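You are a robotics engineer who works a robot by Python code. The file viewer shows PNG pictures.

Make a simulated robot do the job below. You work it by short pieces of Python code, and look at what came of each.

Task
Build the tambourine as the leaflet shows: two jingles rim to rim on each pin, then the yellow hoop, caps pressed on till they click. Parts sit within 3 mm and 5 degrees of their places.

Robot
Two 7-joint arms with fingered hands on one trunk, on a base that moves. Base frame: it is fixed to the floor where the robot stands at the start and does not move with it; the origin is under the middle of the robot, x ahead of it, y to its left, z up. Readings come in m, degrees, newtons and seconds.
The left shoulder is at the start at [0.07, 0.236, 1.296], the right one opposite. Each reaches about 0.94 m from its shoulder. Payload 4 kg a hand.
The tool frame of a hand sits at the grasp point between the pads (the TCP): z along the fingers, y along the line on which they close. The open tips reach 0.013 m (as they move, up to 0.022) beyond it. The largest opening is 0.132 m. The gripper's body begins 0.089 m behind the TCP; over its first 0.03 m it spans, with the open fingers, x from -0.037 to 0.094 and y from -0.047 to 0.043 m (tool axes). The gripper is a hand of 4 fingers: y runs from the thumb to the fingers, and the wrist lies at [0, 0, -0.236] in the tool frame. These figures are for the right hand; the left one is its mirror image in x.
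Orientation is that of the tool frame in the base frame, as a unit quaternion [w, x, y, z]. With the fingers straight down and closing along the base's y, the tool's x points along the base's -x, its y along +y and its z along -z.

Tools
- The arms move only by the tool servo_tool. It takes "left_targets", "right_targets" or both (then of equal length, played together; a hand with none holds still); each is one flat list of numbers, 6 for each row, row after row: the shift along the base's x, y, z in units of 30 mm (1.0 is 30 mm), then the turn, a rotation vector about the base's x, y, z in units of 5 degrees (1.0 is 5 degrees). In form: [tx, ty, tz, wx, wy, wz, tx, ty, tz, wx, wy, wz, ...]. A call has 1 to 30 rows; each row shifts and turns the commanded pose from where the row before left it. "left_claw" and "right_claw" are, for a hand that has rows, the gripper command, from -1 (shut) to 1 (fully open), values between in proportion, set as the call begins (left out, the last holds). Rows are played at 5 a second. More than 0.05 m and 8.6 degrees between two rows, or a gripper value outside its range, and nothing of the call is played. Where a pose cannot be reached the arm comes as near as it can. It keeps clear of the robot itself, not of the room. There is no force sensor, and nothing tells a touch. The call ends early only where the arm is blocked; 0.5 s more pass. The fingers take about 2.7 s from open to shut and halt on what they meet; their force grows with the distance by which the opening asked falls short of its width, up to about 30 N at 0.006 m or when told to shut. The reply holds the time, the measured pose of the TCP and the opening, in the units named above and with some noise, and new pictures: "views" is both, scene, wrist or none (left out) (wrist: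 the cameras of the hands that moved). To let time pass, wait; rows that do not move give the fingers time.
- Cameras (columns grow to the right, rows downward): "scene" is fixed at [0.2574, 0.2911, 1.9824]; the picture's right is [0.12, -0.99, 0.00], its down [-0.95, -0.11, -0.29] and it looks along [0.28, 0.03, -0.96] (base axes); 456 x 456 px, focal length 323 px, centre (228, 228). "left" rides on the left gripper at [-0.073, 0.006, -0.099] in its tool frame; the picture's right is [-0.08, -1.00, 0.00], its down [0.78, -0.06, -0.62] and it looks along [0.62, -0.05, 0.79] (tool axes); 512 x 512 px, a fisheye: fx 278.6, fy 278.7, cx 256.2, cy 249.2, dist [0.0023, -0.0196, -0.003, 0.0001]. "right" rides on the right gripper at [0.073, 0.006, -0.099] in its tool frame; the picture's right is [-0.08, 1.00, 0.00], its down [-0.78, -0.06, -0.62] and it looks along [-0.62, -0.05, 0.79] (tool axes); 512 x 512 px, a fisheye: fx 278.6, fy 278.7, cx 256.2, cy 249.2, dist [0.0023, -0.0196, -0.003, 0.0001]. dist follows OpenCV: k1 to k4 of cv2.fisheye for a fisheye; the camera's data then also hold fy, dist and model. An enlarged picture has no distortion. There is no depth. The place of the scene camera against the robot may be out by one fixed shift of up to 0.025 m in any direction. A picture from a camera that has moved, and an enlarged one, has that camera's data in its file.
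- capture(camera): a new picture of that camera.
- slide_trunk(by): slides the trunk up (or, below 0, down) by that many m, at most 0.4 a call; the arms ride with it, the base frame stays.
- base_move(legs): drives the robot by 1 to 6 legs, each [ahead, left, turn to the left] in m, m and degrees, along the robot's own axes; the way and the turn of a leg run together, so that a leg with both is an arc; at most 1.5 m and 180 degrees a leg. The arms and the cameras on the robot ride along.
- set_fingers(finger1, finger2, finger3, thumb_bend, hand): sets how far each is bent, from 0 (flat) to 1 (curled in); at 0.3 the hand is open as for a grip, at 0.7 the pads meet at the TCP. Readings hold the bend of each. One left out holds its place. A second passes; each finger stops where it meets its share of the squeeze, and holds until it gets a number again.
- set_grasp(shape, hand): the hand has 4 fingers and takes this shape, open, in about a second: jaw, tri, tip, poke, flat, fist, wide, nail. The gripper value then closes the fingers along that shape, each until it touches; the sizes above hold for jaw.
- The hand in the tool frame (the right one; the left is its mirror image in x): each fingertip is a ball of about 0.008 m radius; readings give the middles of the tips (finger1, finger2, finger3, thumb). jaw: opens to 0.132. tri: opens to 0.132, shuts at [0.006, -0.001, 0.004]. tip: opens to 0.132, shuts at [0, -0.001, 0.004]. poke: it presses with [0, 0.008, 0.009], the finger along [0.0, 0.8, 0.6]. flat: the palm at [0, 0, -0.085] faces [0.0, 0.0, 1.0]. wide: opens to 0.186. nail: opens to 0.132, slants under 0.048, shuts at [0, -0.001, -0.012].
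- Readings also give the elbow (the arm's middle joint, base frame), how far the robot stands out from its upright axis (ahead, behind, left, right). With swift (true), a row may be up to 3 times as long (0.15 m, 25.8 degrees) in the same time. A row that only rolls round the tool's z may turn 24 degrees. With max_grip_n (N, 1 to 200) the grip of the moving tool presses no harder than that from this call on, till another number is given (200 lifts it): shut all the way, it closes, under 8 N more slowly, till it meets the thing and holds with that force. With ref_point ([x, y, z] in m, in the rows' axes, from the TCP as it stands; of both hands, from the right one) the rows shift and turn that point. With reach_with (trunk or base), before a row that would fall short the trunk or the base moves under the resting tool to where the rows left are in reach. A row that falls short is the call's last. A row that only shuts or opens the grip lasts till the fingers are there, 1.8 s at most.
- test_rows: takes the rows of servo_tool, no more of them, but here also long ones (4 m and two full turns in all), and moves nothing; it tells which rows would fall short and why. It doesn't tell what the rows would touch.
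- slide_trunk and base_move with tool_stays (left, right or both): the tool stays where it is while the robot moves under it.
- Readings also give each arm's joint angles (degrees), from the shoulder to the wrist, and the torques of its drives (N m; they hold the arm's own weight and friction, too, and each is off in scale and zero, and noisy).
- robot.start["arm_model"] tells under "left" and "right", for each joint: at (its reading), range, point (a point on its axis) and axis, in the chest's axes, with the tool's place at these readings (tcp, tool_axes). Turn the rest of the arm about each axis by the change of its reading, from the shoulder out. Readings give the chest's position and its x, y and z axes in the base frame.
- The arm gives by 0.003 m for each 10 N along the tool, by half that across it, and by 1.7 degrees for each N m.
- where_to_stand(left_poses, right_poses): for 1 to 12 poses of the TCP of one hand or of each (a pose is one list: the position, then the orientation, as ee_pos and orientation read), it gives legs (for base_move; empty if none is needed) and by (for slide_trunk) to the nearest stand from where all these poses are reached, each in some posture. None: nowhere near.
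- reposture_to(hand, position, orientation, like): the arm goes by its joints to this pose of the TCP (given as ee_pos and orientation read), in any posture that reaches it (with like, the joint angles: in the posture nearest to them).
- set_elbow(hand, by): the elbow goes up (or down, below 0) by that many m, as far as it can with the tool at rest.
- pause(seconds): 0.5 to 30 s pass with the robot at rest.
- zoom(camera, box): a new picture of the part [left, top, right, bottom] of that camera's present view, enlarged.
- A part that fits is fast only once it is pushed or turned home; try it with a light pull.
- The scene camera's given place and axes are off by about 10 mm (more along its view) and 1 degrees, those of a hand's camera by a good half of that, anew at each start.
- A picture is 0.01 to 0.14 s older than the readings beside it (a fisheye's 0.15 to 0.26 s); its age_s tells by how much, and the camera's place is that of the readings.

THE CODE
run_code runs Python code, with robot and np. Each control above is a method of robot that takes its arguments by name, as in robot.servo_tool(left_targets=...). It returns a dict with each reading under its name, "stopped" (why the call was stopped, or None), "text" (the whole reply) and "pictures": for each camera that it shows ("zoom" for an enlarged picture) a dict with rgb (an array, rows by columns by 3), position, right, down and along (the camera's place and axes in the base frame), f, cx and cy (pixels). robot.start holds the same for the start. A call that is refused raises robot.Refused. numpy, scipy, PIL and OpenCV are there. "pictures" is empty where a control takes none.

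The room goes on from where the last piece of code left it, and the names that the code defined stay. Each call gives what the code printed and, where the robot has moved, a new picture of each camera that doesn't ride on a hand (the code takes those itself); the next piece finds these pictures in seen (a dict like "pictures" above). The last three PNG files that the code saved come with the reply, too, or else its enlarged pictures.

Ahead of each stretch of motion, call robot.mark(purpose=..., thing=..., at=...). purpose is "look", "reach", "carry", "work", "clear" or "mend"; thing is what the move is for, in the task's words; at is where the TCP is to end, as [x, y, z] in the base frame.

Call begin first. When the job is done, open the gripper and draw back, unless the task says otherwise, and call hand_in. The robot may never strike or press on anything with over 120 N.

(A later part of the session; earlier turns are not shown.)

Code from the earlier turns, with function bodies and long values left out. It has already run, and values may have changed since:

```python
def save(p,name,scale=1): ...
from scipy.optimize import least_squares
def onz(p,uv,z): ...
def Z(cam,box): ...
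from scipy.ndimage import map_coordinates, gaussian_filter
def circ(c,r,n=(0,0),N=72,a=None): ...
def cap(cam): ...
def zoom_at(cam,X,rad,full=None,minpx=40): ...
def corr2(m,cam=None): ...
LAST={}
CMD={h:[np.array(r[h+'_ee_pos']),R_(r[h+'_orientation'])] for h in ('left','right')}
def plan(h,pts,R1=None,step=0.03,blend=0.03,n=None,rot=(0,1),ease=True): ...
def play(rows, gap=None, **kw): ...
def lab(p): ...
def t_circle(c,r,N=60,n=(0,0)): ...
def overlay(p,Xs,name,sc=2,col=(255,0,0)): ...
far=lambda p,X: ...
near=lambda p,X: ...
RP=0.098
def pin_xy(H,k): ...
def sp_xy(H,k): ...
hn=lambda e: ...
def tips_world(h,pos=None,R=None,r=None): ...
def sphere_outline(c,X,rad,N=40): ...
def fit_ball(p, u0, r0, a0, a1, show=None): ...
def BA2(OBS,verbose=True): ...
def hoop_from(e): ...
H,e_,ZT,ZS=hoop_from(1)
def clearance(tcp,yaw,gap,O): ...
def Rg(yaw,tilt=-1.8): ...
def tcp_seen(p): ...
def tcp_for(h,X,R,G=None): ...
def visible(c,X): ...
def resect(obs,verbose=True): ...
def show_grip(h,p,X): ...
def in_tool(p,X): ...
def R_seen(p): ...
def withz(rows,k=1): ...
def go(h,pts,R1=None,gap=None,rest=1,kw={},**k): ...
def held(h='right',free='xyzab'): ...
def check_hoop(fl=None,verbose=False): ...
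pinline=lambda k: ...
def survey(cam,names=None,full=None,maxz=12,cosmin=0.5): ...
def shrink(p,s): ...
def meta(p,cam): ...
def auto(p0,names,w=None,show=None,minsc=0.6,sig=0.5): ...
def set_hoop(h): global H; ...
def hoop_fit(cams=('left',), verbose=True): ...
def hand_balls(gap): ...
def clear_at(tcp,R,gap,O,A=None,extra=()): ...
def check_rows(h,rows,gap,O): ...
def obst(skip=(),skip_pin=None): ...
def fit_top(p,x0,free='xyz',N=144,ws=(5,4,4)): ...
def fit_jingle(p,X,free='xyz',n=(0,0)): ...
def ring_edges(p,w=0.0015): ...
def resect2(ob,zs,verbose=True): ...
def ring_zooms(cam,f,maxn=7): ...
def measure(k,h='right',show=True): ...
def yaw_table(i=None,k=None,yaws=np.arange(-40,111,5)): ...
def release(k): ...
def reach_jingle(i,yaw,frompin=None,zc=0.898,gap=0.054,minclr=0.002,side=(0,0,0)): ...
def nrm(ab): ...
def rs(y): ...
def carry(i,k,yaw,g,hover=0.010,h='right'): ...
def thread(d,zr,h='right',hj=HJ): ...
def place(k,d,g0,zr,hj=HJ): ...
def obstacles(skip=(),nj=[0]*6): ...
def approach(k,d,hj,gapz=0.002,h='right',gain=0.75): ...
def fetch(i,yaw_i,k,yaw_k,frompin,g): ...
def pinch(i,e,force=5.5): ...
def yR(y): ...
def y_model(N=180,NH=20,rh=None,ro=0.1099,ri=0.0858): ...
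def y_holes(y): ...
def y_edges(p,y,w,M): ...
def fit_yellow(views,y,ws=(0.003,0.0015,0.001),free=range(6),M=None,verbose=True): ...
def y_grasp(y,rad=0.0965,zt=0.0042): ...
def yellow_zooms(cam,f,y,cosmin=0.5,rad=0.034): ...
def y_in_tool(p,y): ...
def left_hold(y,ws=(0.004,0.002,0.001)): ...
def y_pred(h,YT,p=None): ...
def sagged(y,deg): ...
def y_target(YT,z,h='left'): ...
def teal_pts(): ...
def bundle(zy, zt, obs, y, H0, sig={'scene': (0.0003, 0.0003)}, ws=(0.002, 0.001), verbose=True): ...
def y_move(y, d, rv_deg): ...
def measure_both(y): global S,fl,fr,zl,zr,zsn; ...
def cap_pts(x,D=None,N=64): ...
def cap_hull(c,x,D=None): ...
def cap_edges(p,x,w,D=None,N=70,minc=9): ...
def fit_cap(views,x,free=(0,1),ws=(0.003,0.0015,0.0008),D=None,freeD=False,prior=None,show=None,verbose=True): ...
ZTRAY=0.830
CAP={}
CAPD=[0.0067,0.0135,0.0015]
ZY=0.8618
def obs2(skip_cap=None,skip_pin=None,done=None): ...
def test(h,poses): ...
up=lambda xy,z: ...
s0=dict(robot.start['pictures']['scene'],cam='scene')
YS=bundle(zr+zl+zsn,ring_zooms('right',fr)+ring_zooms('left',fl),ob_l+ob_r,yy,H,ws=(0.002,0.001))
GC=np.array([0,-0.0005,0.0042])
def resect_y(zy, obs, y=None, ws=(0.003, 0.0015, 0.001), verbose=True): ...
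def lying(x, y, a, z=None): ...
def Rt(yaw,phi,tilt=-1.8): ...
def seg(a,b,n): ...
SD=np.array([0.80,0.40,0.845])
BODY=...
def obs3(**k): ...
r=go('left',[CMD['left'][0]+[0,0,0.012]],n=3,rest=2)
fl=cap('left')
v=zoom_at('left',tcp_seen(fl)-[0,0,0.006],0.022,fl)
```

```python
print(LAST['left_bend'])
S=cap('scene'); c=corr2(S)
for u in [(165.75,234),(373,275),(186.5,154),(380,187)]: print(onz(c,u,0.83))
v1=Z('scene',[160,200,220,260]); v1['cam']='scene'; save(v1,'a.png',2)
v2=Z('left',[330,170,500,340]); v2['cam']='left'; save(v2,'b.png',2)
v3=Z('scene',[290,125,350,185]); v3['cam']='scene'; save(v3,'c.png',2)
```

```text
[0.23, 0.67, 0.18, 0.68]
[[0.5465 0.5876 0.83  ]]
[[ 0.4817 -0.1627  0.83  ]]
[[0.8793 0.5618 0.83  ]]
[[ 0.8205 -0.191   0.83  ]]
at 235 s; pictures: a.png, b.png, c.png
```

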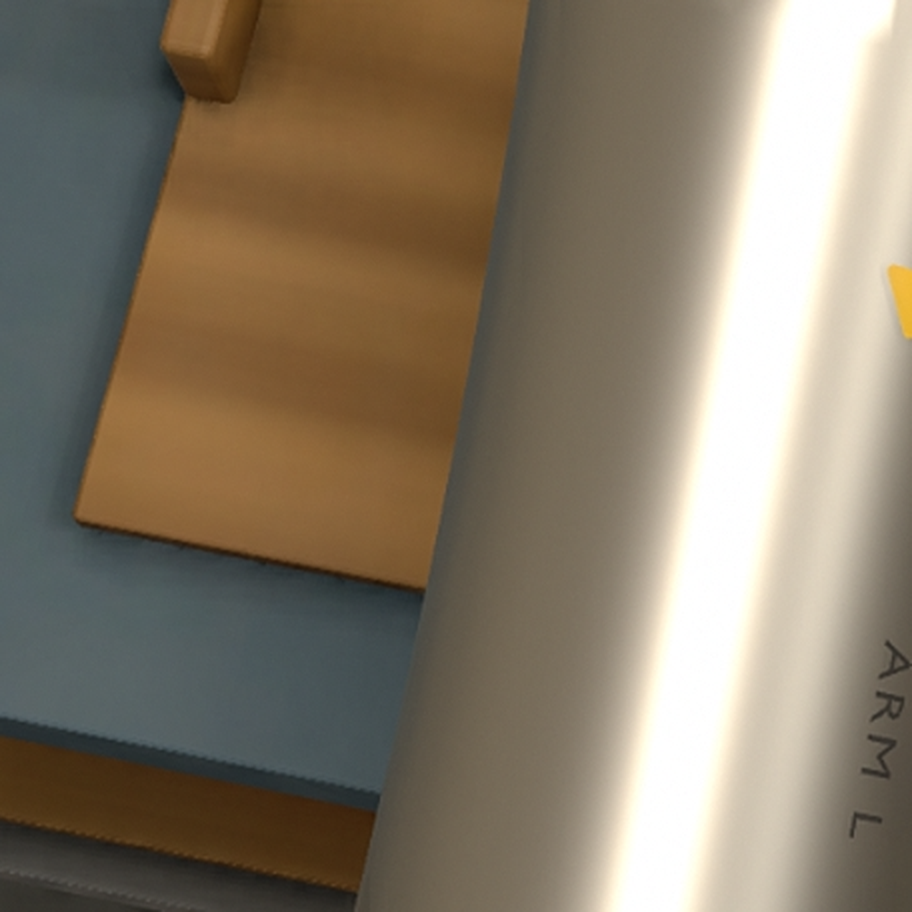

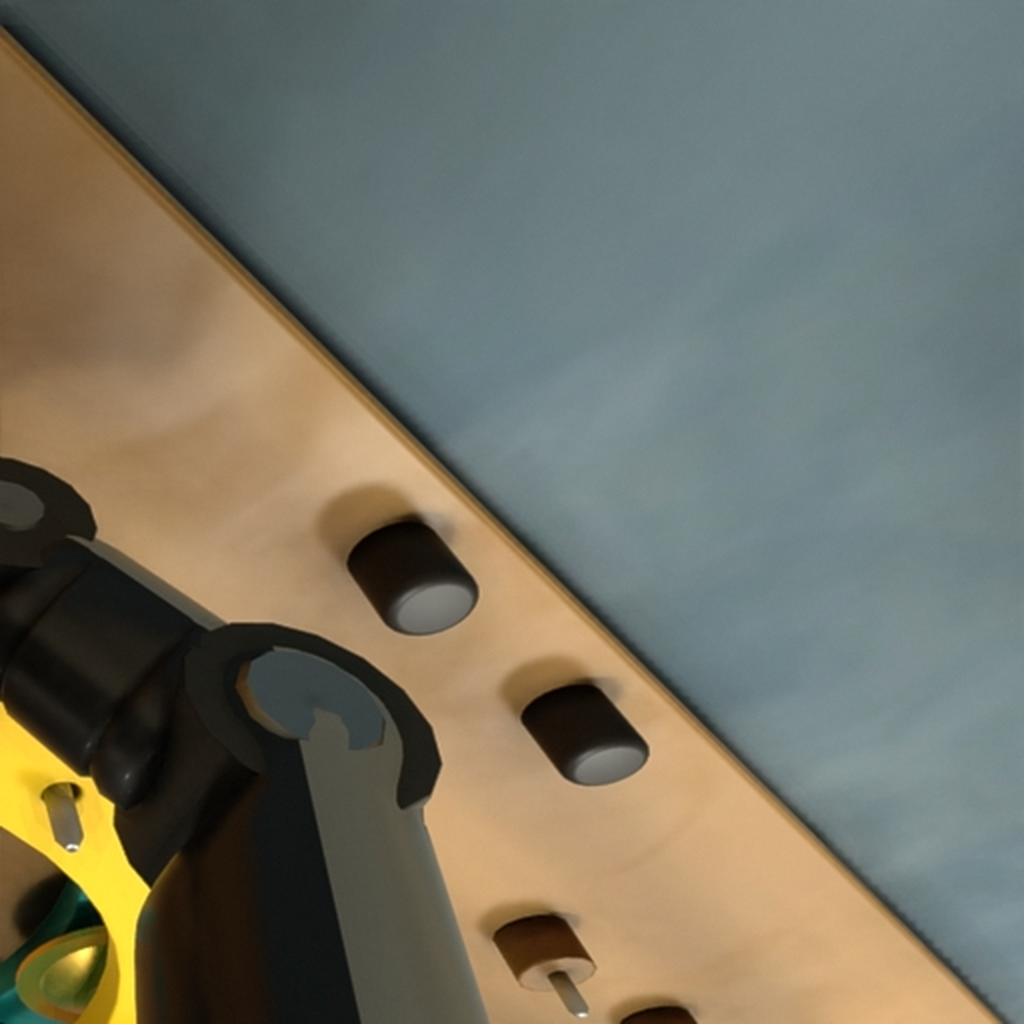

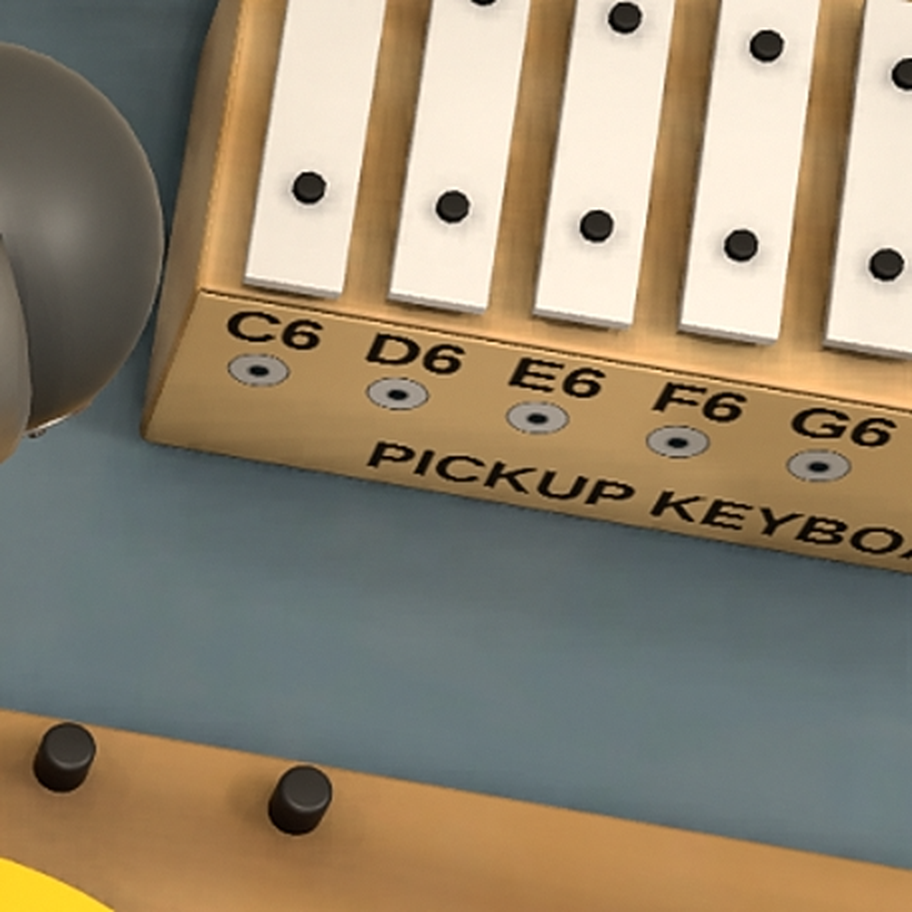

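```python
s0c=corr2(s0); print('blocks',[onz(s0c,u,0.841)[0] for u in [(204,222.3),(234.8,189.5),(191.5,182)]])
def fit_lying(views,c3,a,free=(0,1,3),ws=(0.003,0.0015,0.0008),show=None,D=None,freeD=False):
    # c3: centre; a: azimuth of the closed end; params x,y,z,azimuth,elevation
    D=np.array(CAPD if D is None else D); q=np.r_[c3,a,0.]; free=list(free); Cs=[corr2(p) for p in views]
    def X(q,D):
        u=np.array([np.cos(q[3])*np.cos(q[4]),np.sin(q[3])*np.cos(q[4]),np.sin(q[4])]); ax=np.cross([0,0,1],u); ax/=np.linalg.norm(ax)
        return np.r_[q[:3]-u*D[1]/2,ax[:2]*np.arccos(u[2])]
    for w in ws:
        E=[cap_edges(p,X(q,D),w,D,minc=5) for p in views]
        def f(z):
            qq=q.copy(); qq[free]=z[:len(free)]; DD=np.r_[z[len(free):],D[2]] if freeD else D
            return np.concatenate([(e@(eq:=cap_hull(c,X(qq,DD),DD)[1])[:,:2].T+eq[:,2]).max(1)/ppm/0.0001 for c,(e,ppm) in zip(Cs,E) if len(e)]) if False else np.concatenate([sd_hull(c,X(qq,DD),DD,e)/ppm/0.0001 for c,(e,ppm) in zip(Cs,E) if len(e)])
        s=least_squares(f,np.r_[q[free],D[:2]] if freeD else q[free],loss='cauchy',x_scale=[0.001 if i<3 else 0.1 for i in free]+[0.001]*2*freeD); q[free]=s.x[:len(free)]
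        if freeD: D=np.r_[s.x[len(free):],D[2]]
    print('lying',q[:3],np.degrees(q[3:]).round(1),np.round(D*1000,2),[len(e[0]) for e in E],np.median(np.abs(s.fun)).round(2))
    if show: fit_cap(views,X(q,D),free=[0],ws=(0.0008,),D=D,show=show,prior=lambda x:(x[:1]-X(q,D)[:1])*1e7,verbose=False)
    return q
```

```text
blocks [array([0.6036, 0.4524, 0.841 ]), array([0.7451, 0.3545, 0.841 ]), array([0.7576, 0.522 , 0.841 ])]
at 235 s; pictures: none, as the robot has not moved
```

```python
def sd_hull(c,x,D,e):
    eq=cap_hull(c,x,D)[1]; return (e@eq[:,:2].T+eq[:,2]).max(1)
fl=cap('left'); tc=tcp_seen(fl); Rs=R_seen(fl)
v=zoom_at('left',tc-[0,0,0.006],0.018,fl)
q=fit_lying([v],tc+Rs.apply([0,-0.0005,0.0073]),np.radians(120),free=(0,1,3),show='k.png'); print(np.round(in_tool(fl,q[:3])*1000,1))
SD=np.array([0.597,0.385,0.8445])
for a2 in (30,15):
  for yaw in (15,0):
    yp=a2+90; R=Rt(yaw,-60); X=up(pin_xy(H,3),ZY+0.0095)-R.apply(GC)
    poses=[(up(CMD['left'][0],0.89),Rg(30)),(SD+[0,0,0.04],Rg(a2)),(SD,Rg(a2)),(SD+[0,0,0.03],Rt(a2+45,15)),(SD+[0,0,0.03],Rt(yp,30)),(SD,Rt(yp,30))]+[(X_,Rt(*a)) for X_,a in seg((SD+[0,0,0.06],yp,30),(X+[0,0,0.03],yaw,-60),6)]+[(X,R)]
    print(a2,yaw,test('left',poses).split('\n')[0][:200])
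```

```text
lying [0.8027 0.2387 0.8485] [122.   0.] [ 6.7 13.5  1.5] [52] 1.38
[-0.  -0.8  7.3]
30 15 every row is in reach
30 0 every row is in reach
15 15 every row is in reach
15 0 every row is in reach
at 235 s; pictures: scene, k.png
```

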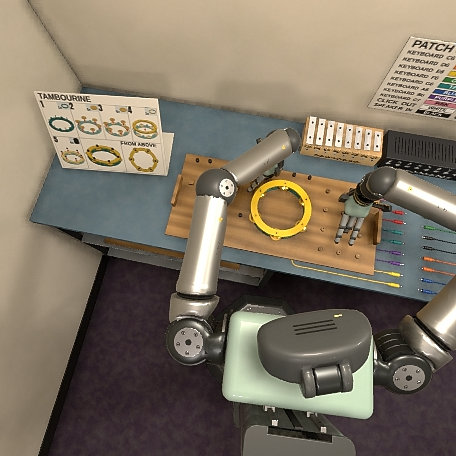

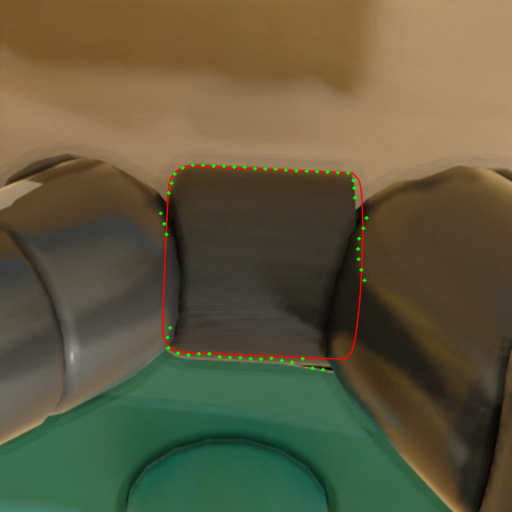

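```python
CAPD=[0.0068,0.013,0.0015]
T=np.array([0.597,0.385,0.8453]); p0=CMD['left'][0]
rows=withz(plan('left',[np.r_[p0[:2]+[0,0.004],0.893],[0.73,0.33,0.897],np.r_[T[:2],0.885],T],Rg(30),step=0.035),3)
print(len(rows),check_rows('left',rows,0.012,obs2(skip_cap=2)))
robot.mark(purpose='mend',thing='cap',at=[float(x) for x in T])
r=play({'left':rows})
fl=cap('left'); save(fl,'a.png',1.5)
zl=yellow_zooms('left',fl,YS,rad=0.04,cosmin=0.3); print(len(zl),tcp_seen(fl))
v=zoom_at('left',tcp_seen(fl)-[0,0,0.006],0.022,fl); save(v,'b.png',1.5)
```

```text
17 (0.0146, 'hoop', 2, 0)
left t=238.9 cmd [0.597  0.385  0.8453] read-cmd mm [0.8 0.3 0.5] deg [-0.02 -0.01  0.13] gap 0.0082 stopped None
4 [0.5965 0.387  0.8462]
at 239 s; pictures: scene, a.png, b.png
```

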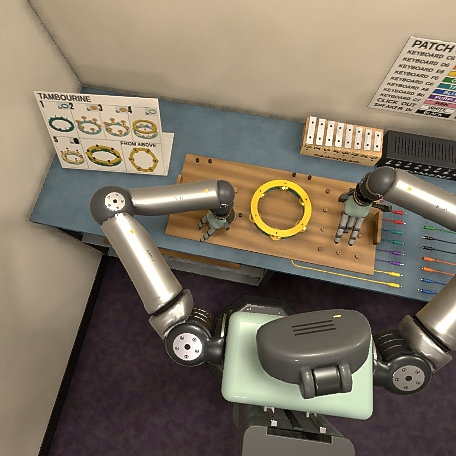

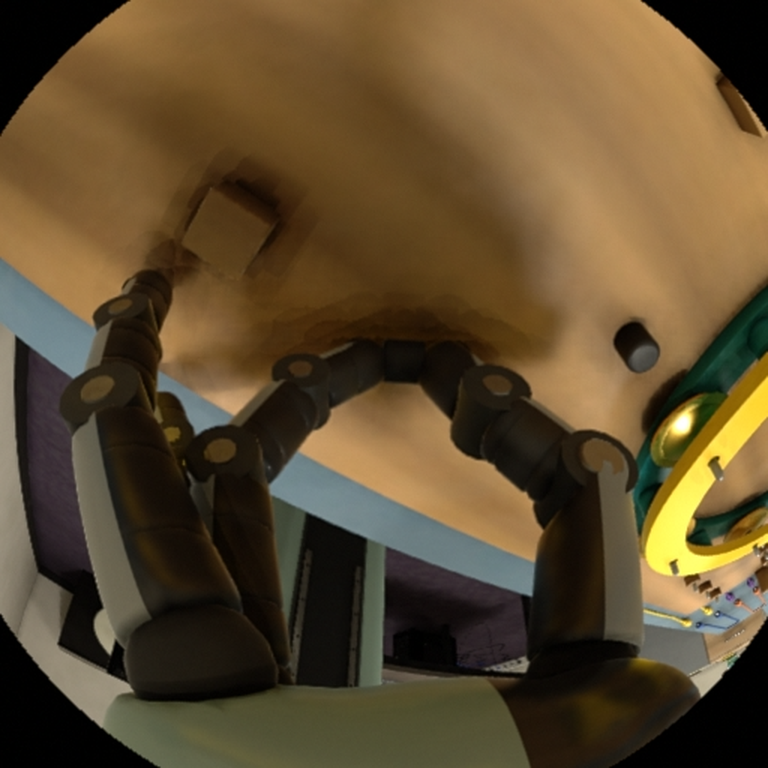

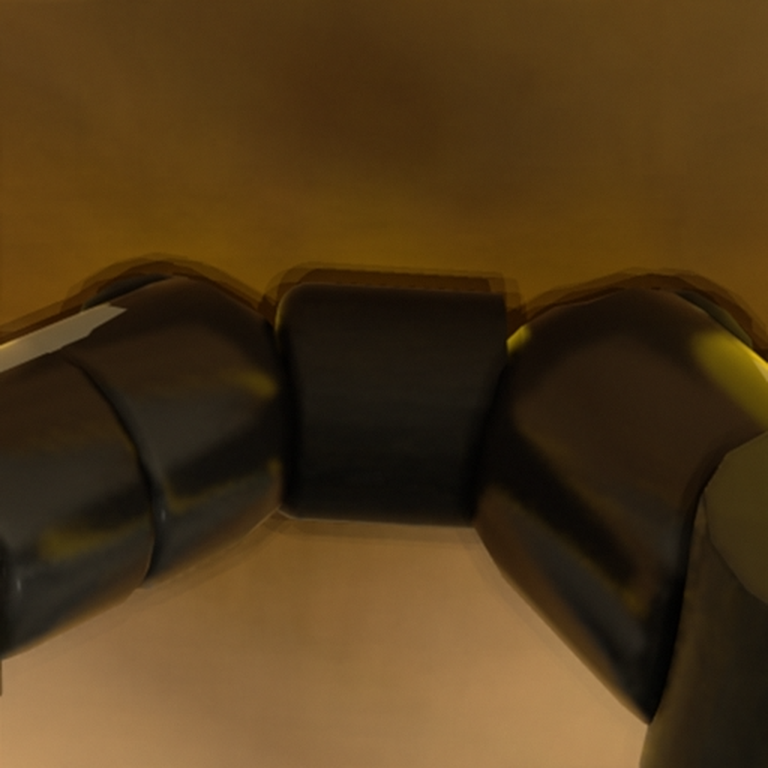

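```python
r=go('left',[CMD['left'][0]-[0,0,0.0013]],n=1,rest=1)
r=play({'left':np.zeros((3,6))},{'left':0.028})
fl=cap('left'); print(tcp_seen(fl),r['left_bend'])
v=zoom_at('left',tcp_seen(fl)-[0,0,0.006],0.026,fl); save(v,'b.png',1.5)
```

```text
left t=239.4 cmd [0.597 0.385 0.844] read-cmd mm [-1.1  0.5  1.4] deg [-0.02 -0.01  0.13] gap 0.0076 stopped None
left t=241.3 cmd [0.597 0.385 0.844] read-cmd mm [-1.1  0.5  1.4] deg [-0.02 -0.01  0.13] gap 0.0276 stopped None
[0.5956 0.3851 0.8456] [0.01, 0.62, 0.04, 0.62]
at 241 s; pictures: scene, b.png
```

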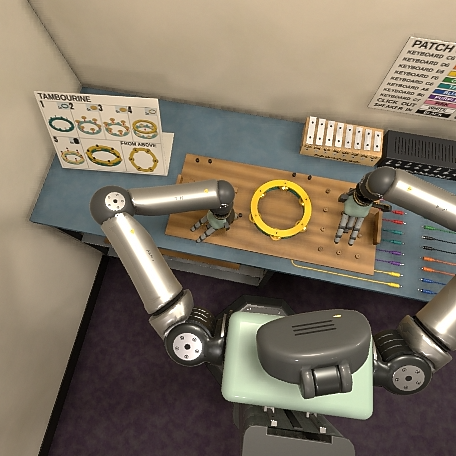

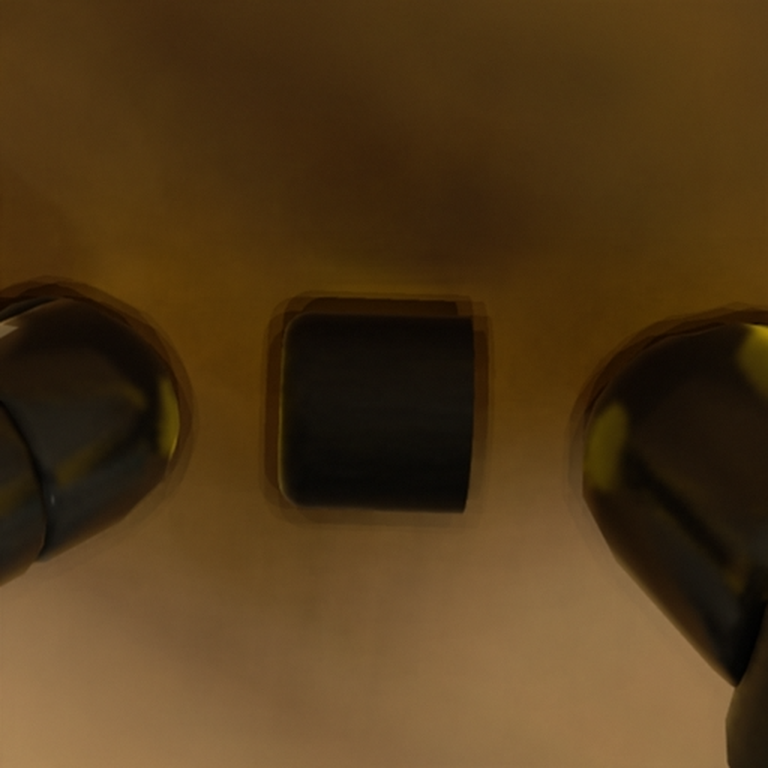

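```python
def cap_edges(p,x,w,D=None,N=80,minc=None):
    c=corr2(p); v,eq=cap_hull(c,x,D); v=np.r_[v,v[:1]]; s=np.r_[0,np.cumsum(np.linalg.norm(np.diff(v,axis=0),axis=1))]
    t=np.linspace(0,s[-1],N,endpoint=False); u=np.c_[np.interp(t,s,v[:,0]),np.interp(t,s,v[:,1])]
    n=eq[np.argmax(u@eq[:,:2].T+eq[:,2],1),:2]; dz=(np.array(x[:3])-c['position'])@c['along']; ppm=p['f']/dz
    ww=max(3,w*ppm); W=p['rgb'].shape[0]; m=(u.min(1)>ww+5)&(u.max(1)<W-ww-5); u,n=u[m],n[m]
    if not len(u): return np.zeros((0,2)),ppm
    if '_log' not in p: p['_log']=np.log(gaussian_filter(np.asarray(p['rgb']).astype(float),(0.9,0.9,0))+(10 if p['cam']=='left' else 60))
    ss=np.arange(-ww-3,ww+3.01,0.25); pts=u[:,None]+n[:,None]*ss[None,:,None]
    vv=np.stack([map_coordinates(p['_log'][...,k],[pts[...,1]-.5,pts[...,0]-.5],order=1,mode='nearest') for k in range(3)],-1)
    g=np.linalg.norm(np.gradient(gaussian_filter(vv,(0,2,0)),axis=1),axis=2); out=[]; rgb=np.exp(vv)-(10 if p['cam']=='left' else 60)
    for j in range(len(u)):
        o=rgb[j,-6:].mean(0); sat=(o.max()-o.min())/(o.max()+1e-6)
        if o.max()<38 or (sat<0.33 and o.max()<110) or (o.max()<75 and sat<0.6): continue
        i=g[j].argmax()
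        if 6<i<len(ss)-7 and g[j,i]>0.008: out.append(u[j]+n[j]*ss[i])
    return np.array(out).reshape(-1,2),ppm
v=zoom_at('left',tcp_seen(fl)-[0,0,0.007],0.018,fl)
q=fit_lying([v],np.r_[tcp_seen(fl)[:2],ZTRAY+CAPD[0]],np.radians(121),free=(0,1,3),show='k.png',freeD=True)
v2=zoom_at('left',CAP[3][:3]+[0,0,0.007],0.016,fl); fit_cap([v2],CAP[3],freeD=True,show='k2.png')
```

```text
lying [0.5951 0.3851 0.8368] [122.3   0. ] [ 7.29 13.08  1.5 ] [80] 0.58
cap [0.6468 0.3216 0.83  ] tilt [0. 0.] D [ 6.97 13.54  2.22] [80] med 0.24
at 241 s; pictures: k.png, k2.png
```

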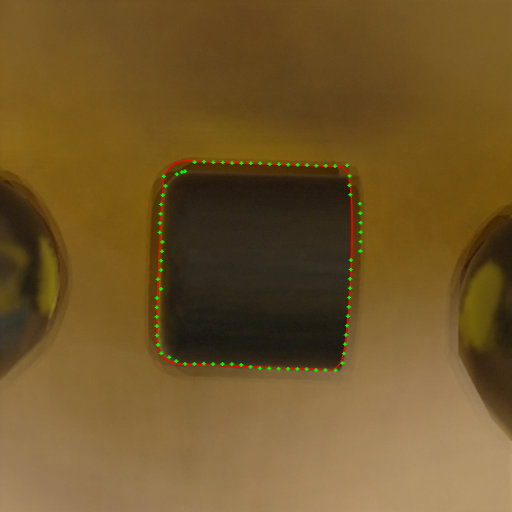

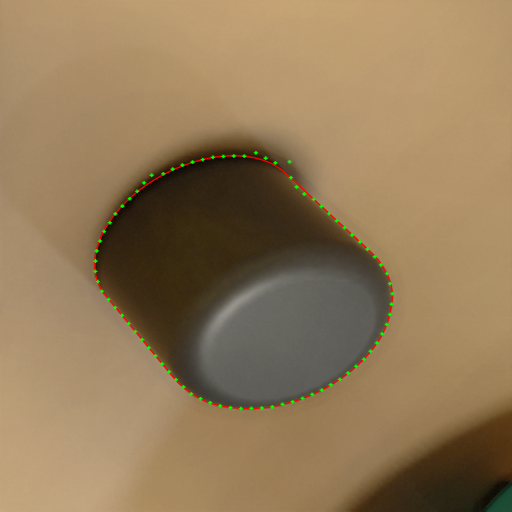

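```python
CAPD=[0.0069,0.013,0.002]
u_=np.array([np.cos(q[3]),np.sin(q[3]),0]); YAWP=np.degrees(q[3]); R=Rt(YAWP,30)
G=np.r_[q[:2],0.8399]+u_*0.002; T=tcp_for('left',G,R,GC); p0=CMD['left'][0]
rows=withz(plan('left',[p0+[0,0,0.034],T+[0,0,0.034],T+[0,0,0.016]],R,rot=(0.25,0.95),n=20,blend=0.01),3)
O=obs3(skip_cap=2)+[(*q[:2],0.0095,0.844,'lying')]
print(len(rows),T,check_rows('left',rows[5:],0.028,O))
robot.mark(purpose='mend',thing='cap',at=[float(x) for x in T])
r=play({'left':rows})
fl=cap('left'); save(fl,'a.png',1.5); print(tcp_seen(fl)-CMD['left'][0])
v=zoom_at('left',q[:3],0.016,fl); q2=fit_lying([v],q[:3],q[3],show='k.png')
```

```text
28 [0.5929 0.3889 0.8438] (0.0008, 'tray', 3, 0)
left t=247.0 cmd [0.5929 0.3889 0.8598] read-cmd mm [-1.7  1.  -1. ] deg [ 0.16  0.21 -0.06] gap 0.0276 stopped None
[0.0004 0.0009 0.0003]
lying [0.5974 0.3852 0.8368] [123.   0.] [ 6.9 13.   2. ] [71] 0.73
at 247 s; pictures: scene, a.png, k.png
```

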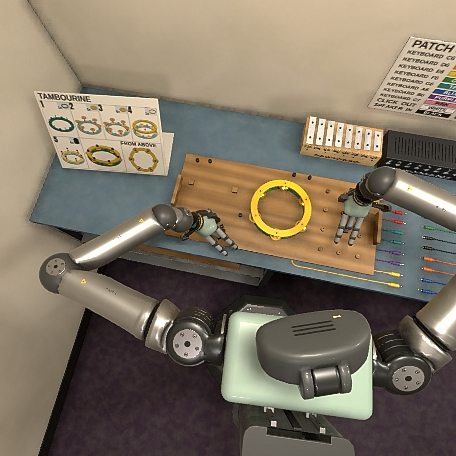

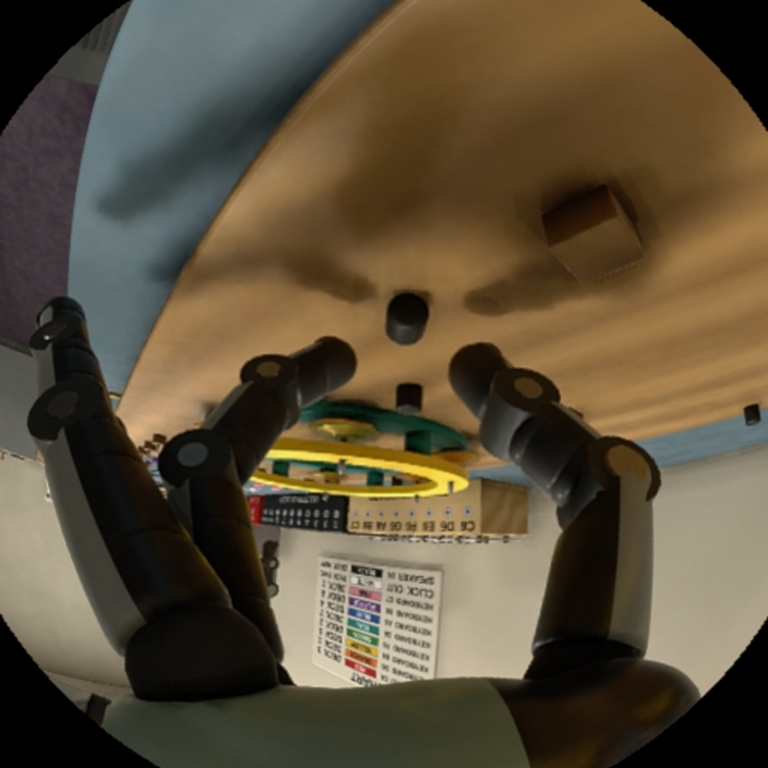

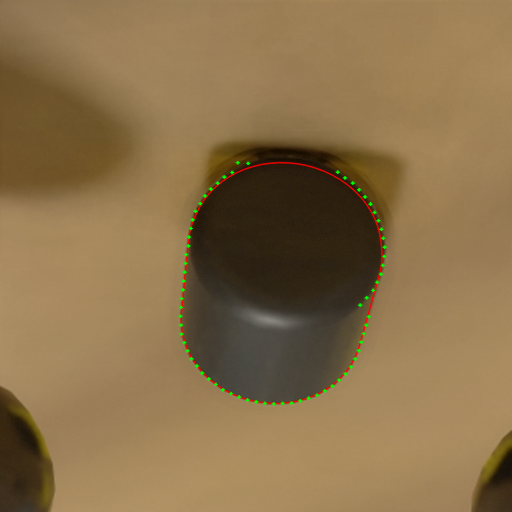

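```python
zl=yellow_zooms('left',fl,YS,rad=0.04,cosmin=0.3); ob_l,_=survey('left',names=[f'p{k}_1' for k in range(6)],full=fl,cosmin=0.3); resect_y(zl,ob_l)
print(tcp_seen(fl)-CMD['left'][0]); q2=fit_lying([v],q[:3],q[3],show='k.png')
q3=fit_lying([v],q[:3],q[3],free=(0,1,2,3))
v2=zoom_at('left',CAP[3][:3]+[0,0,0.007],0.016,fl); fit_cap([v2],CAP[3],show='k2.png')
S=cap('scene'); vs=zoom_at('scene',q[:3],0.03,S); overlay(vs,[circ(q[:3],0.001,N=8)],'a.png',1)
fr=cap('right'); vr=zoom_at('right',q[:3],0.03,fr); overlay(vr,[circ(q[:3],0.001,N=8)],'b.png',2)
```

```text
view [ 0.   3.5 -0.4 -0.4 -0.1 -0.1] 1258 ['p4_1', 'p3_1', 'p2_1', 'p1_1']
[-0.0002  0.0007 -0.    ]
lying [0.5964 0.3856 0.8368] [122.5   0. ] [ 6.9 13.   2. ] [70] 0.57
lying [0.5958 0.3864 0.8374] [122.6   0. ] [ 6.9 13.   2. ] [74] 0.23
cap [0.6476 0.3228 0.83  ] tilt [0. 0.] D [ 6.9 13.   2. ] [76] med 0.63
at 247 s; pictures: k2.png, a.png, b.png
```

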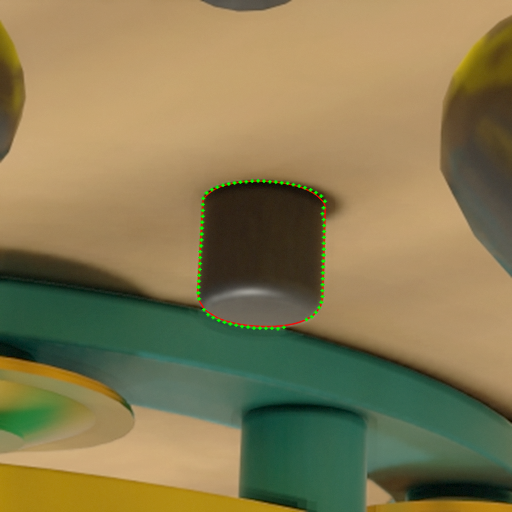

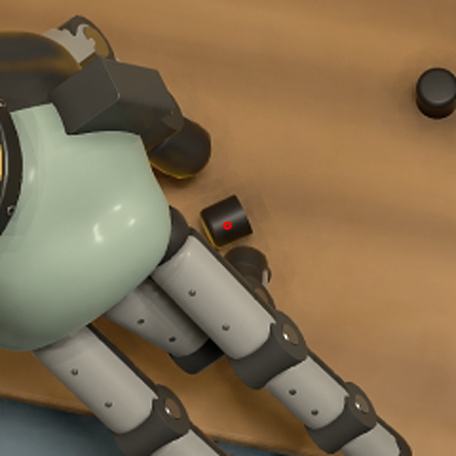

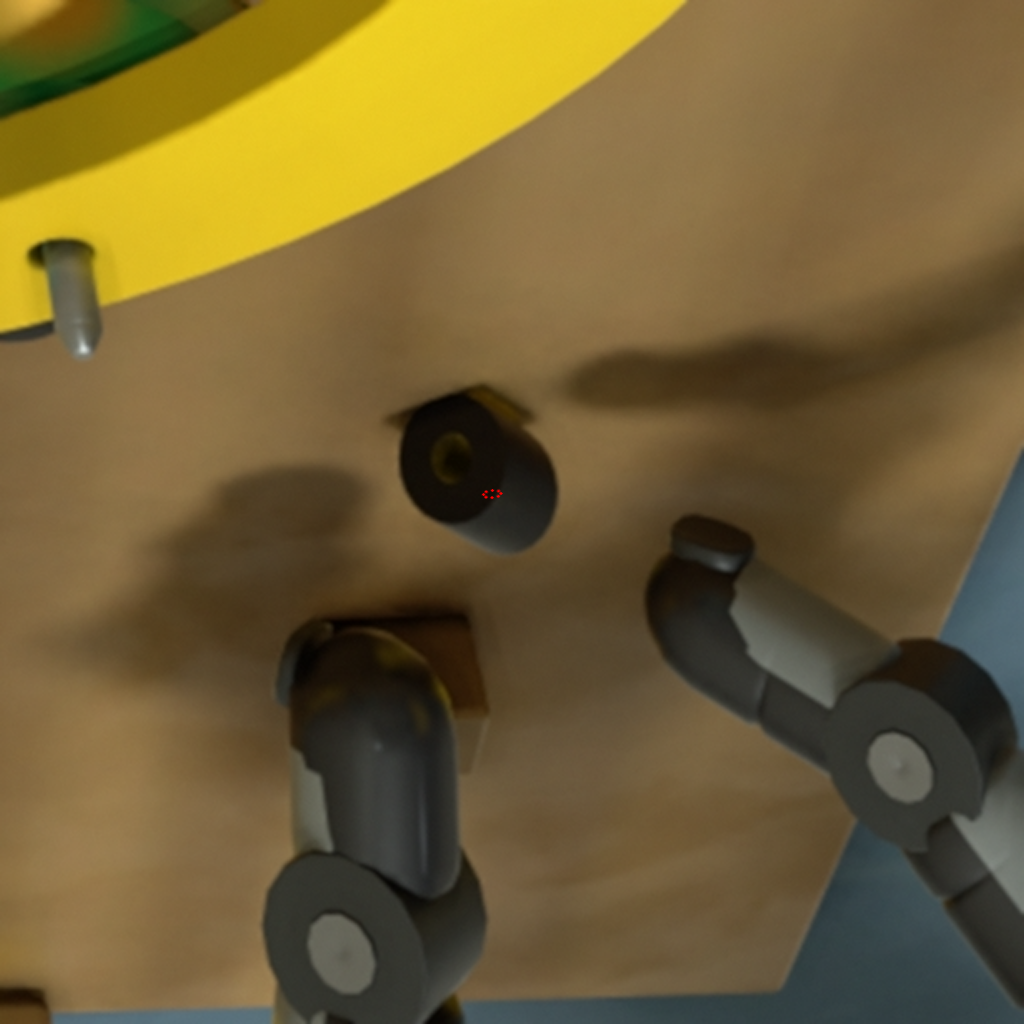

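```python
G=np.r_[0.5963,0.3856,0.8403]+u_*0.002; R=CMD['left'][1]; b=np.array([-0.0002,0.0004,0.0])
T=G-R.apply(GC)-b; print(T,T-CMD['left'][0])
r=go('left',[T],n=5,rest=3)
fl=cap('left'); zl=yellow_zooms('left',fl,YS,rad=0.04,cosmin=0.3); ob_l,_=survey('left',names=[f'p{k}_1' for k in range(6)],full=fl,cosmin=0.3); resect_y(zl,ob_l)
v=zoom_at('left',q2[:3],0.016,fl); q3=fit_lying([v],q2[:3],q2[3],show='k.png')
Gs=tcp_seen(fl)+R_seen(fl).apply(GC); print('pinch',Gs,'along axis from centre',((Gs-q3[:3])@u_*1000).round(1),'across',((Gs-q3[:3])@np.cross([0,0,1],u_)*1000).round(1))
fr=cap('right'); vr=zoom_at('right',q[:3],0.03,fr); save(vr,'b.png',2)
```

```text
[0.594  0.3885 0.844 ] [ 0.0011 -0.0004 -0.0159]
left t=248.7 cmd [0.594  0.3885 0.844 ] read-cmd mm [0.1 2.3 1.5] deg [ 0.23  0.01 -0.27] gap 0.028 stopped None
  view [ 0.2  3.7 -1.6 -0.1 -0.5 -0.2] 1211 ['p4_1', 'p3_1', 'p2_1']
lying [0.596  0.386  0.8368] [122.5   0. ] [ 6.9 13.   2. ] [77] 0.82
pinch [0.596  0.3886 0.8416] along axis from centre 2.1 across -1.4
at 249 s; pictures: scene, k.png, b.png
```

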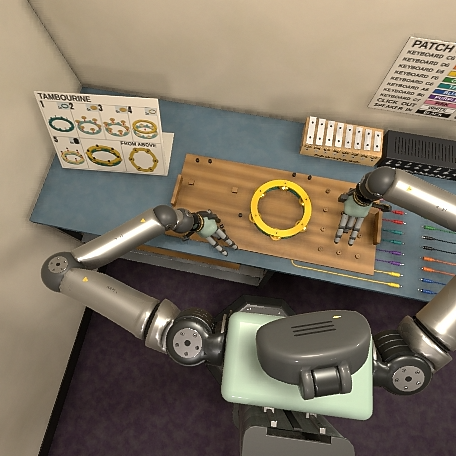

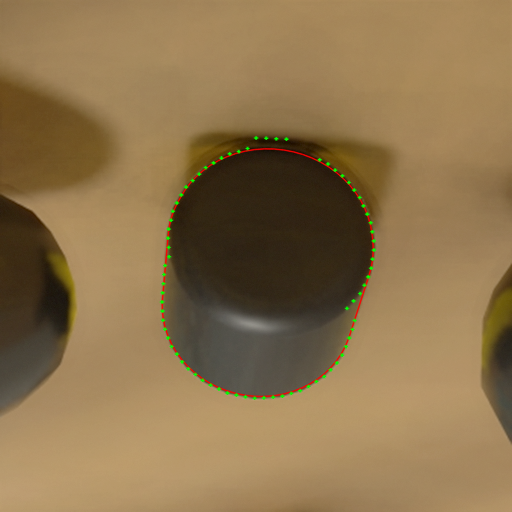

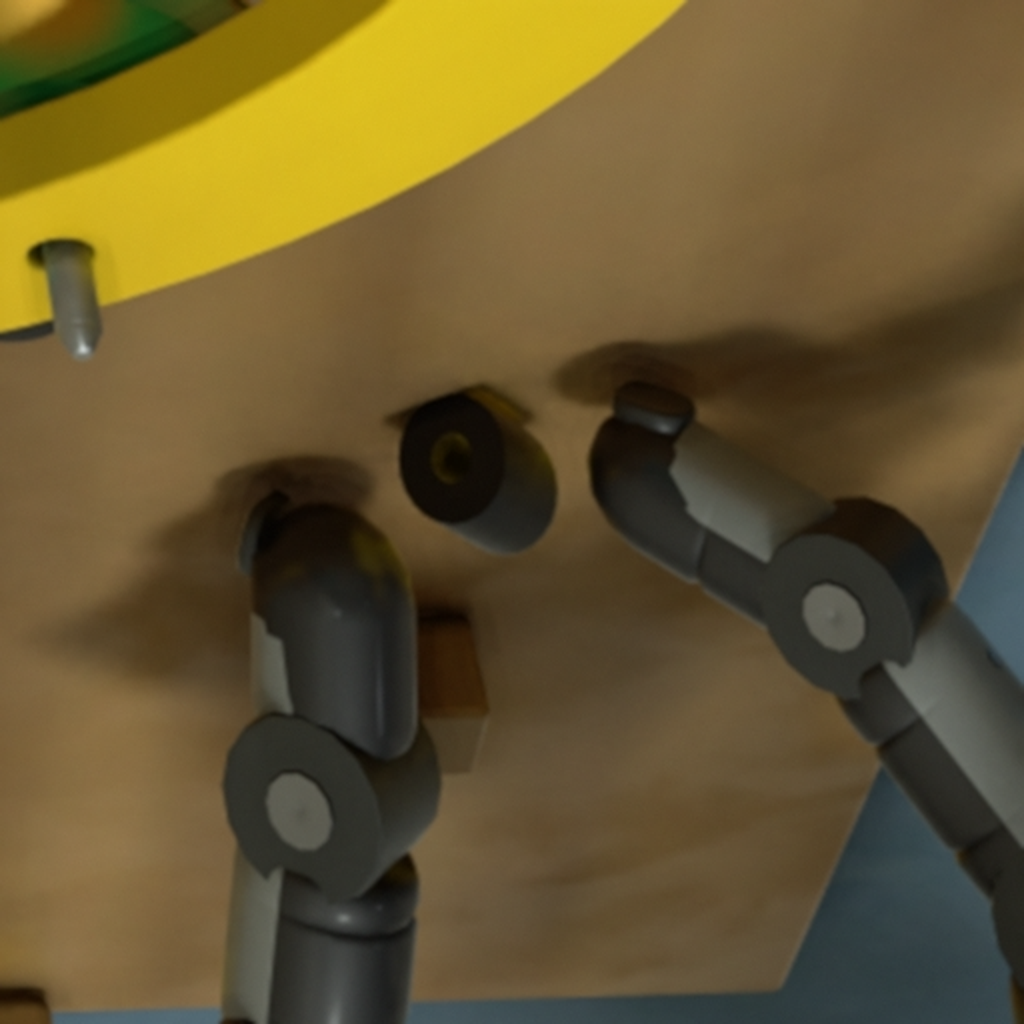

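```python
w_=np.cross([0,0,1],u_)
r=go('left',[CMD['left'][0]+w_*0.0007-[0,0,0.0016]],n=2,rest=2)
fl=cap('left'); zl=yellow_zooms('left',fl,YS,rad=0.04,cosmin=0.3); ob_l,_=survey('left',names=[f'p{k}_1' for k in range(6)],full=fl,cosmin=0.3); resect_y(zl,ob_l)
Gs=tcp_seen(fl)+R_seen(fl).apply(GC); print('pinch',Gs,'along axis from centre',((Gs-q3[:3])@u_*1000).round(1),'across',((Gs-q3[:3])@w_*1000).round(1))
if Gs[2]<0.8410 and 0.5<(Gs-q3[:3])@u_*1000<3.3:
    r=play({'left':np.zeros((1,6))},{'left':0.0},max_grip_n=7)
    r=go('left',[CMD['left'][0]+[0,0,0.012]],n=3,rest=2); print(r['left_fingertips'],r['left_bend'])
fl=cap('left'); v=zoom_at('left',tcp_seen(fl)-[0,0,0.006],0.02,fl); save(v,'a.png',1.5)
fr=cap('right'); vr=zoom_at('right',q[:3],0.03,fr); save(vr,'b.png',2)
```

```text
left t=249.6 cmd [0.5934 0.3881 0.8424] read-cmd mm [0.5 2.3 2.9] deg [ 0.29 -0.24  0.06] gap 0.0283 stopped None
  view [-0.5  2.4 -0.4 -0.3 -0.1  0.4] 1208 ['p4_1', 'p3_1', 'p2_1']
pinch [0.5962 0.3876 0.8412] along axis from centre 1.2 across -1.0
at 250 s; pictures: scene, a.png, b.png
```

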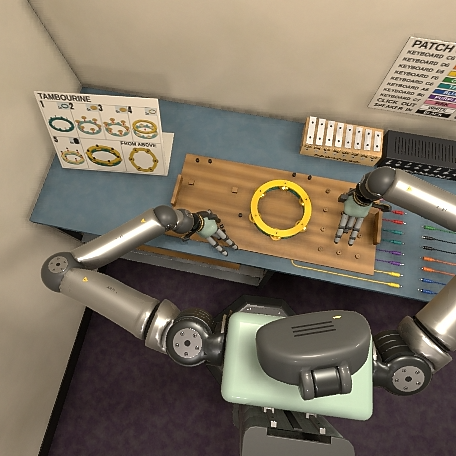

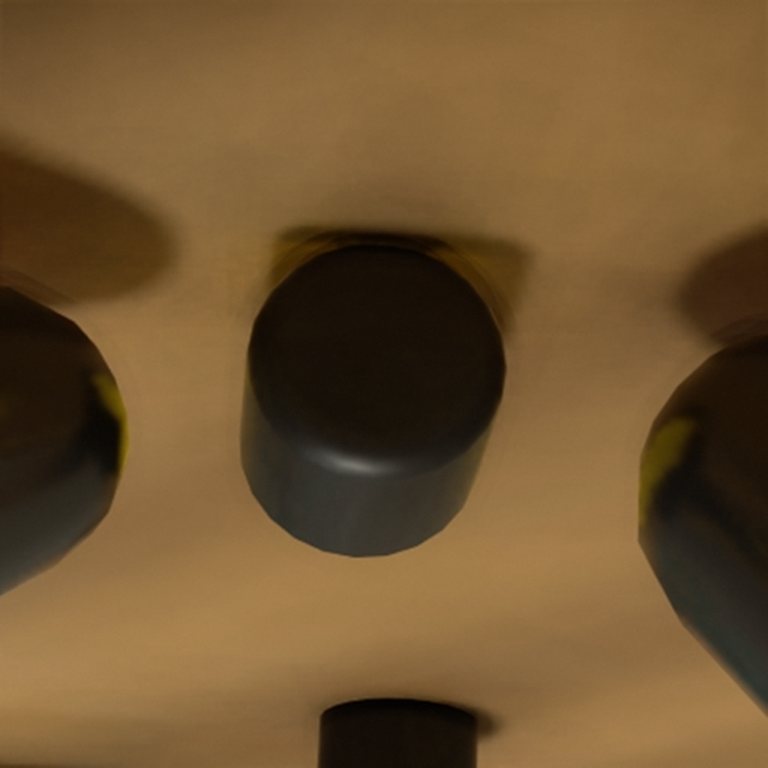

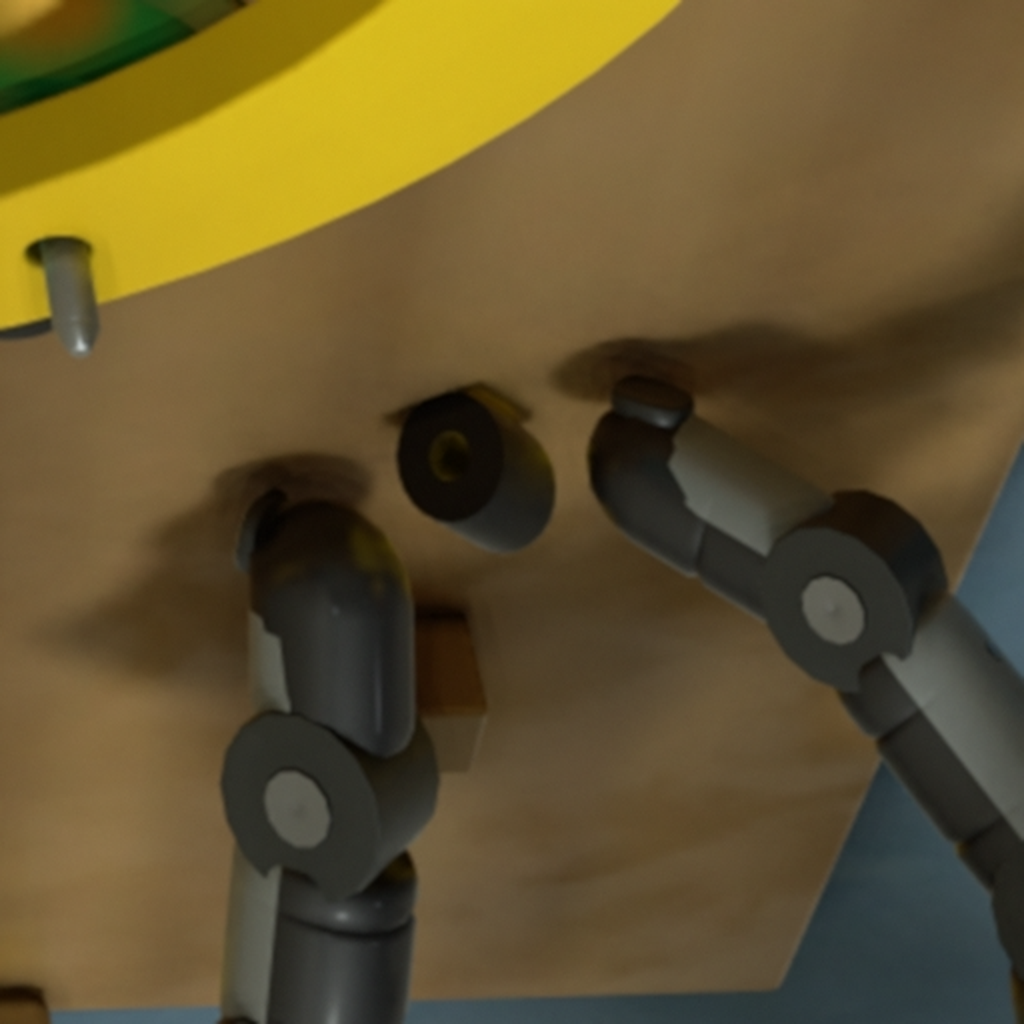

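```python
print(LAST['left_fingertips'],LAST['left_joint torques'])
r=play({'left':np.array([[0,0,0.0009/0.03,0,0,0],[0,0,0,0,0,0],[0,0,0,0,0,0],[0,0,0,0,0,0],[0,0,0,0,0,0]])},{'left':0.0},max_grip_n=6)
print(r['left_fingertips'],r['left_bend'],r['left_joint torques'])
fl=cap('left'); v=zoom_at('left',tcp_seen(fl)-[0,0,0.006],0.02,fl); save(v,'a.png',1.5)
fr=cap('right'); vr=zoom_at('right',q[:3],0.03,fr); save(vr,'b.png',2)
```

```text
[[-0.0232, 0.1021, -0.0119], [-0.0002, 0.022, 0.0048], [0.0233, 0.1022, -0.0121], [0.0002, -0.0231, 0.0031]] [9.75, -1.73, 7.86, 1.27, 0.17, 0.13, 0.27]
left t=252.3 cmd [0.5934 0.3881 0.8433] read-cmd mm [1.2 2.5 2.2] deg [ 0.19 -0.18  0.03] gap 0.0078 stopped None
[[-0.0227, 0.0881, -0.0022], [-0.0001, 0.0087, 0.0057], [0.0227, 0.0862, 0.0001], [0.0001, -0.0154, 0.0032]] [0.16, 0.69, 0.19, 0.66] [10.17, -1.74, 8.19, 1.36, 0.0, 0.25, 0.21]
at 252 s; pictures: scene, a.png, b.png
```

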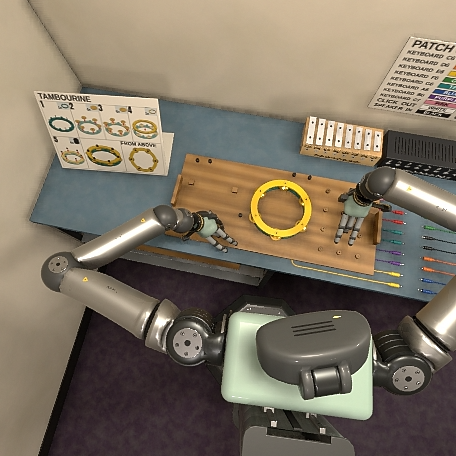

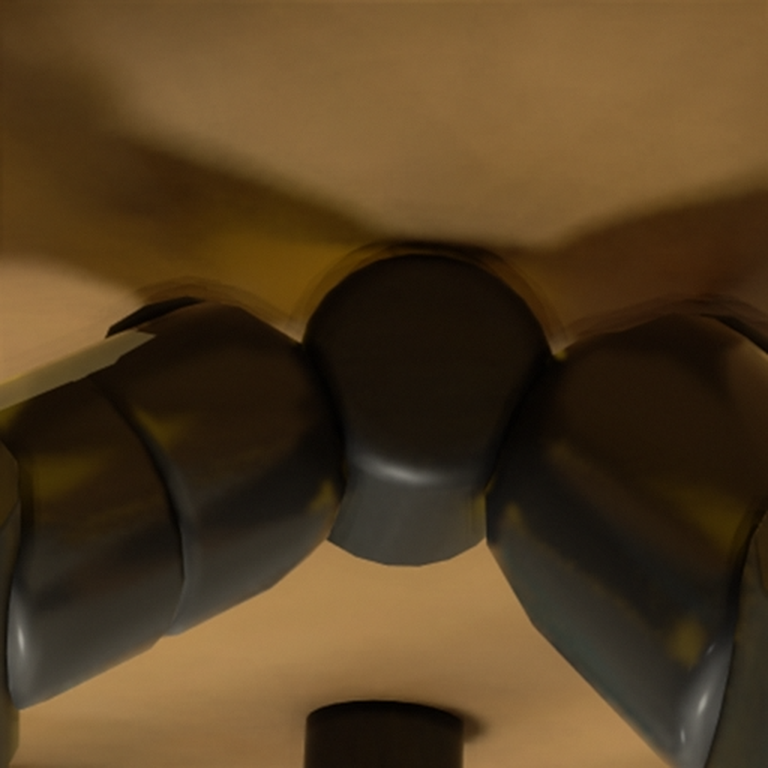

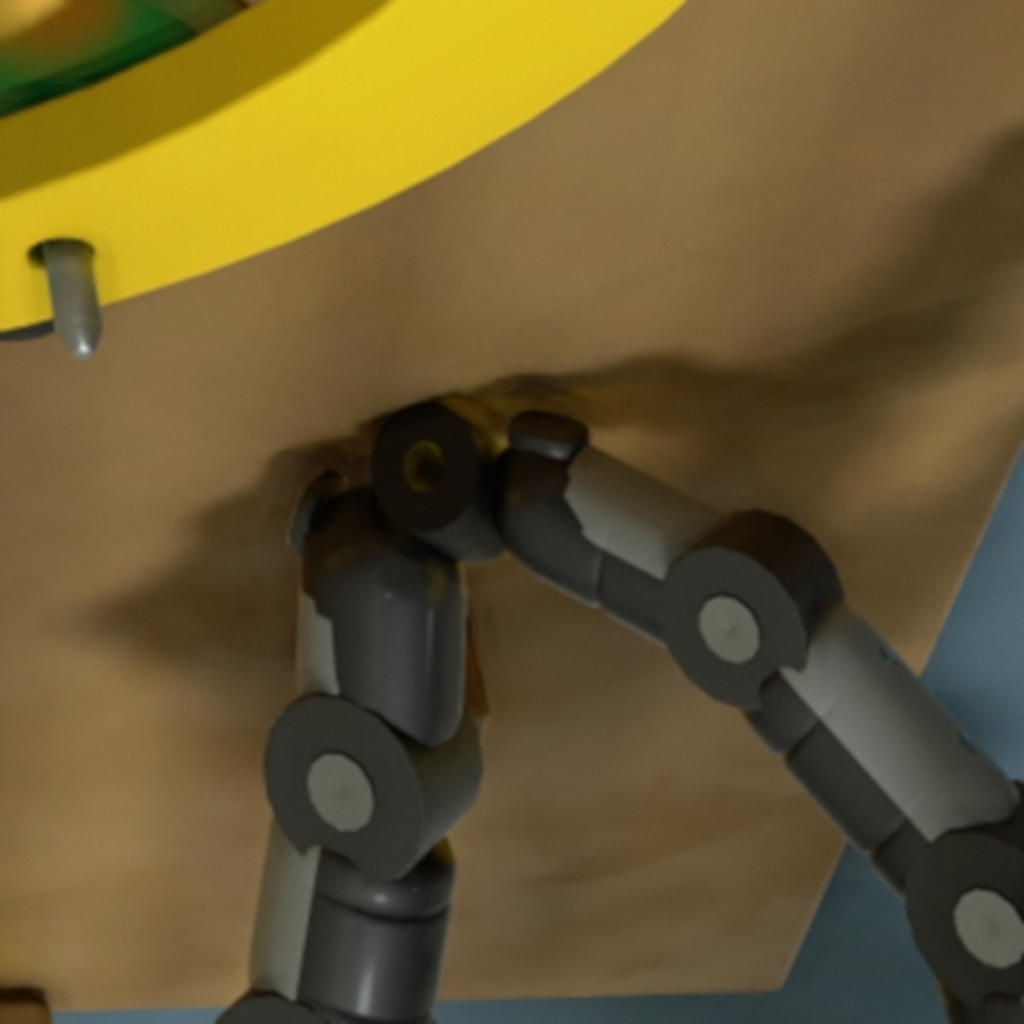

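```python
r=go('left',[CMD['left'][0]+[0,0,0.009]],n=3,rest=3); print(r['left_fingertips'],r['left_bend'])
fl=cap('left'); v=zoom_at('left',tcp_seen(fl)-[0,0,0.006],0.02,fl); save(v,'a.png',1.5)
fr=cap('right'); vr=zoom_at('right',q[:3],0.03,fr); save(vr,'b.png',2)
```

```text
left t=253.8 cmd [0.5934 0.3881 0.8523] read-cmd mm [ 0.5  2.6 -1.4] deg [ 0.18  0.2  -0.16] gap 0.003 stopped None
[[-0.0224, 0.0902, -0.0025], [0.0001, 0.0055, 0.003], [0.0227, 0.0893, -0.0036], [0.0003, -0.0116, 0.0029]] [0.14, 0.72, 0.14, 0.68]
at 254 s; pictures: scene, a.png, b.png
```

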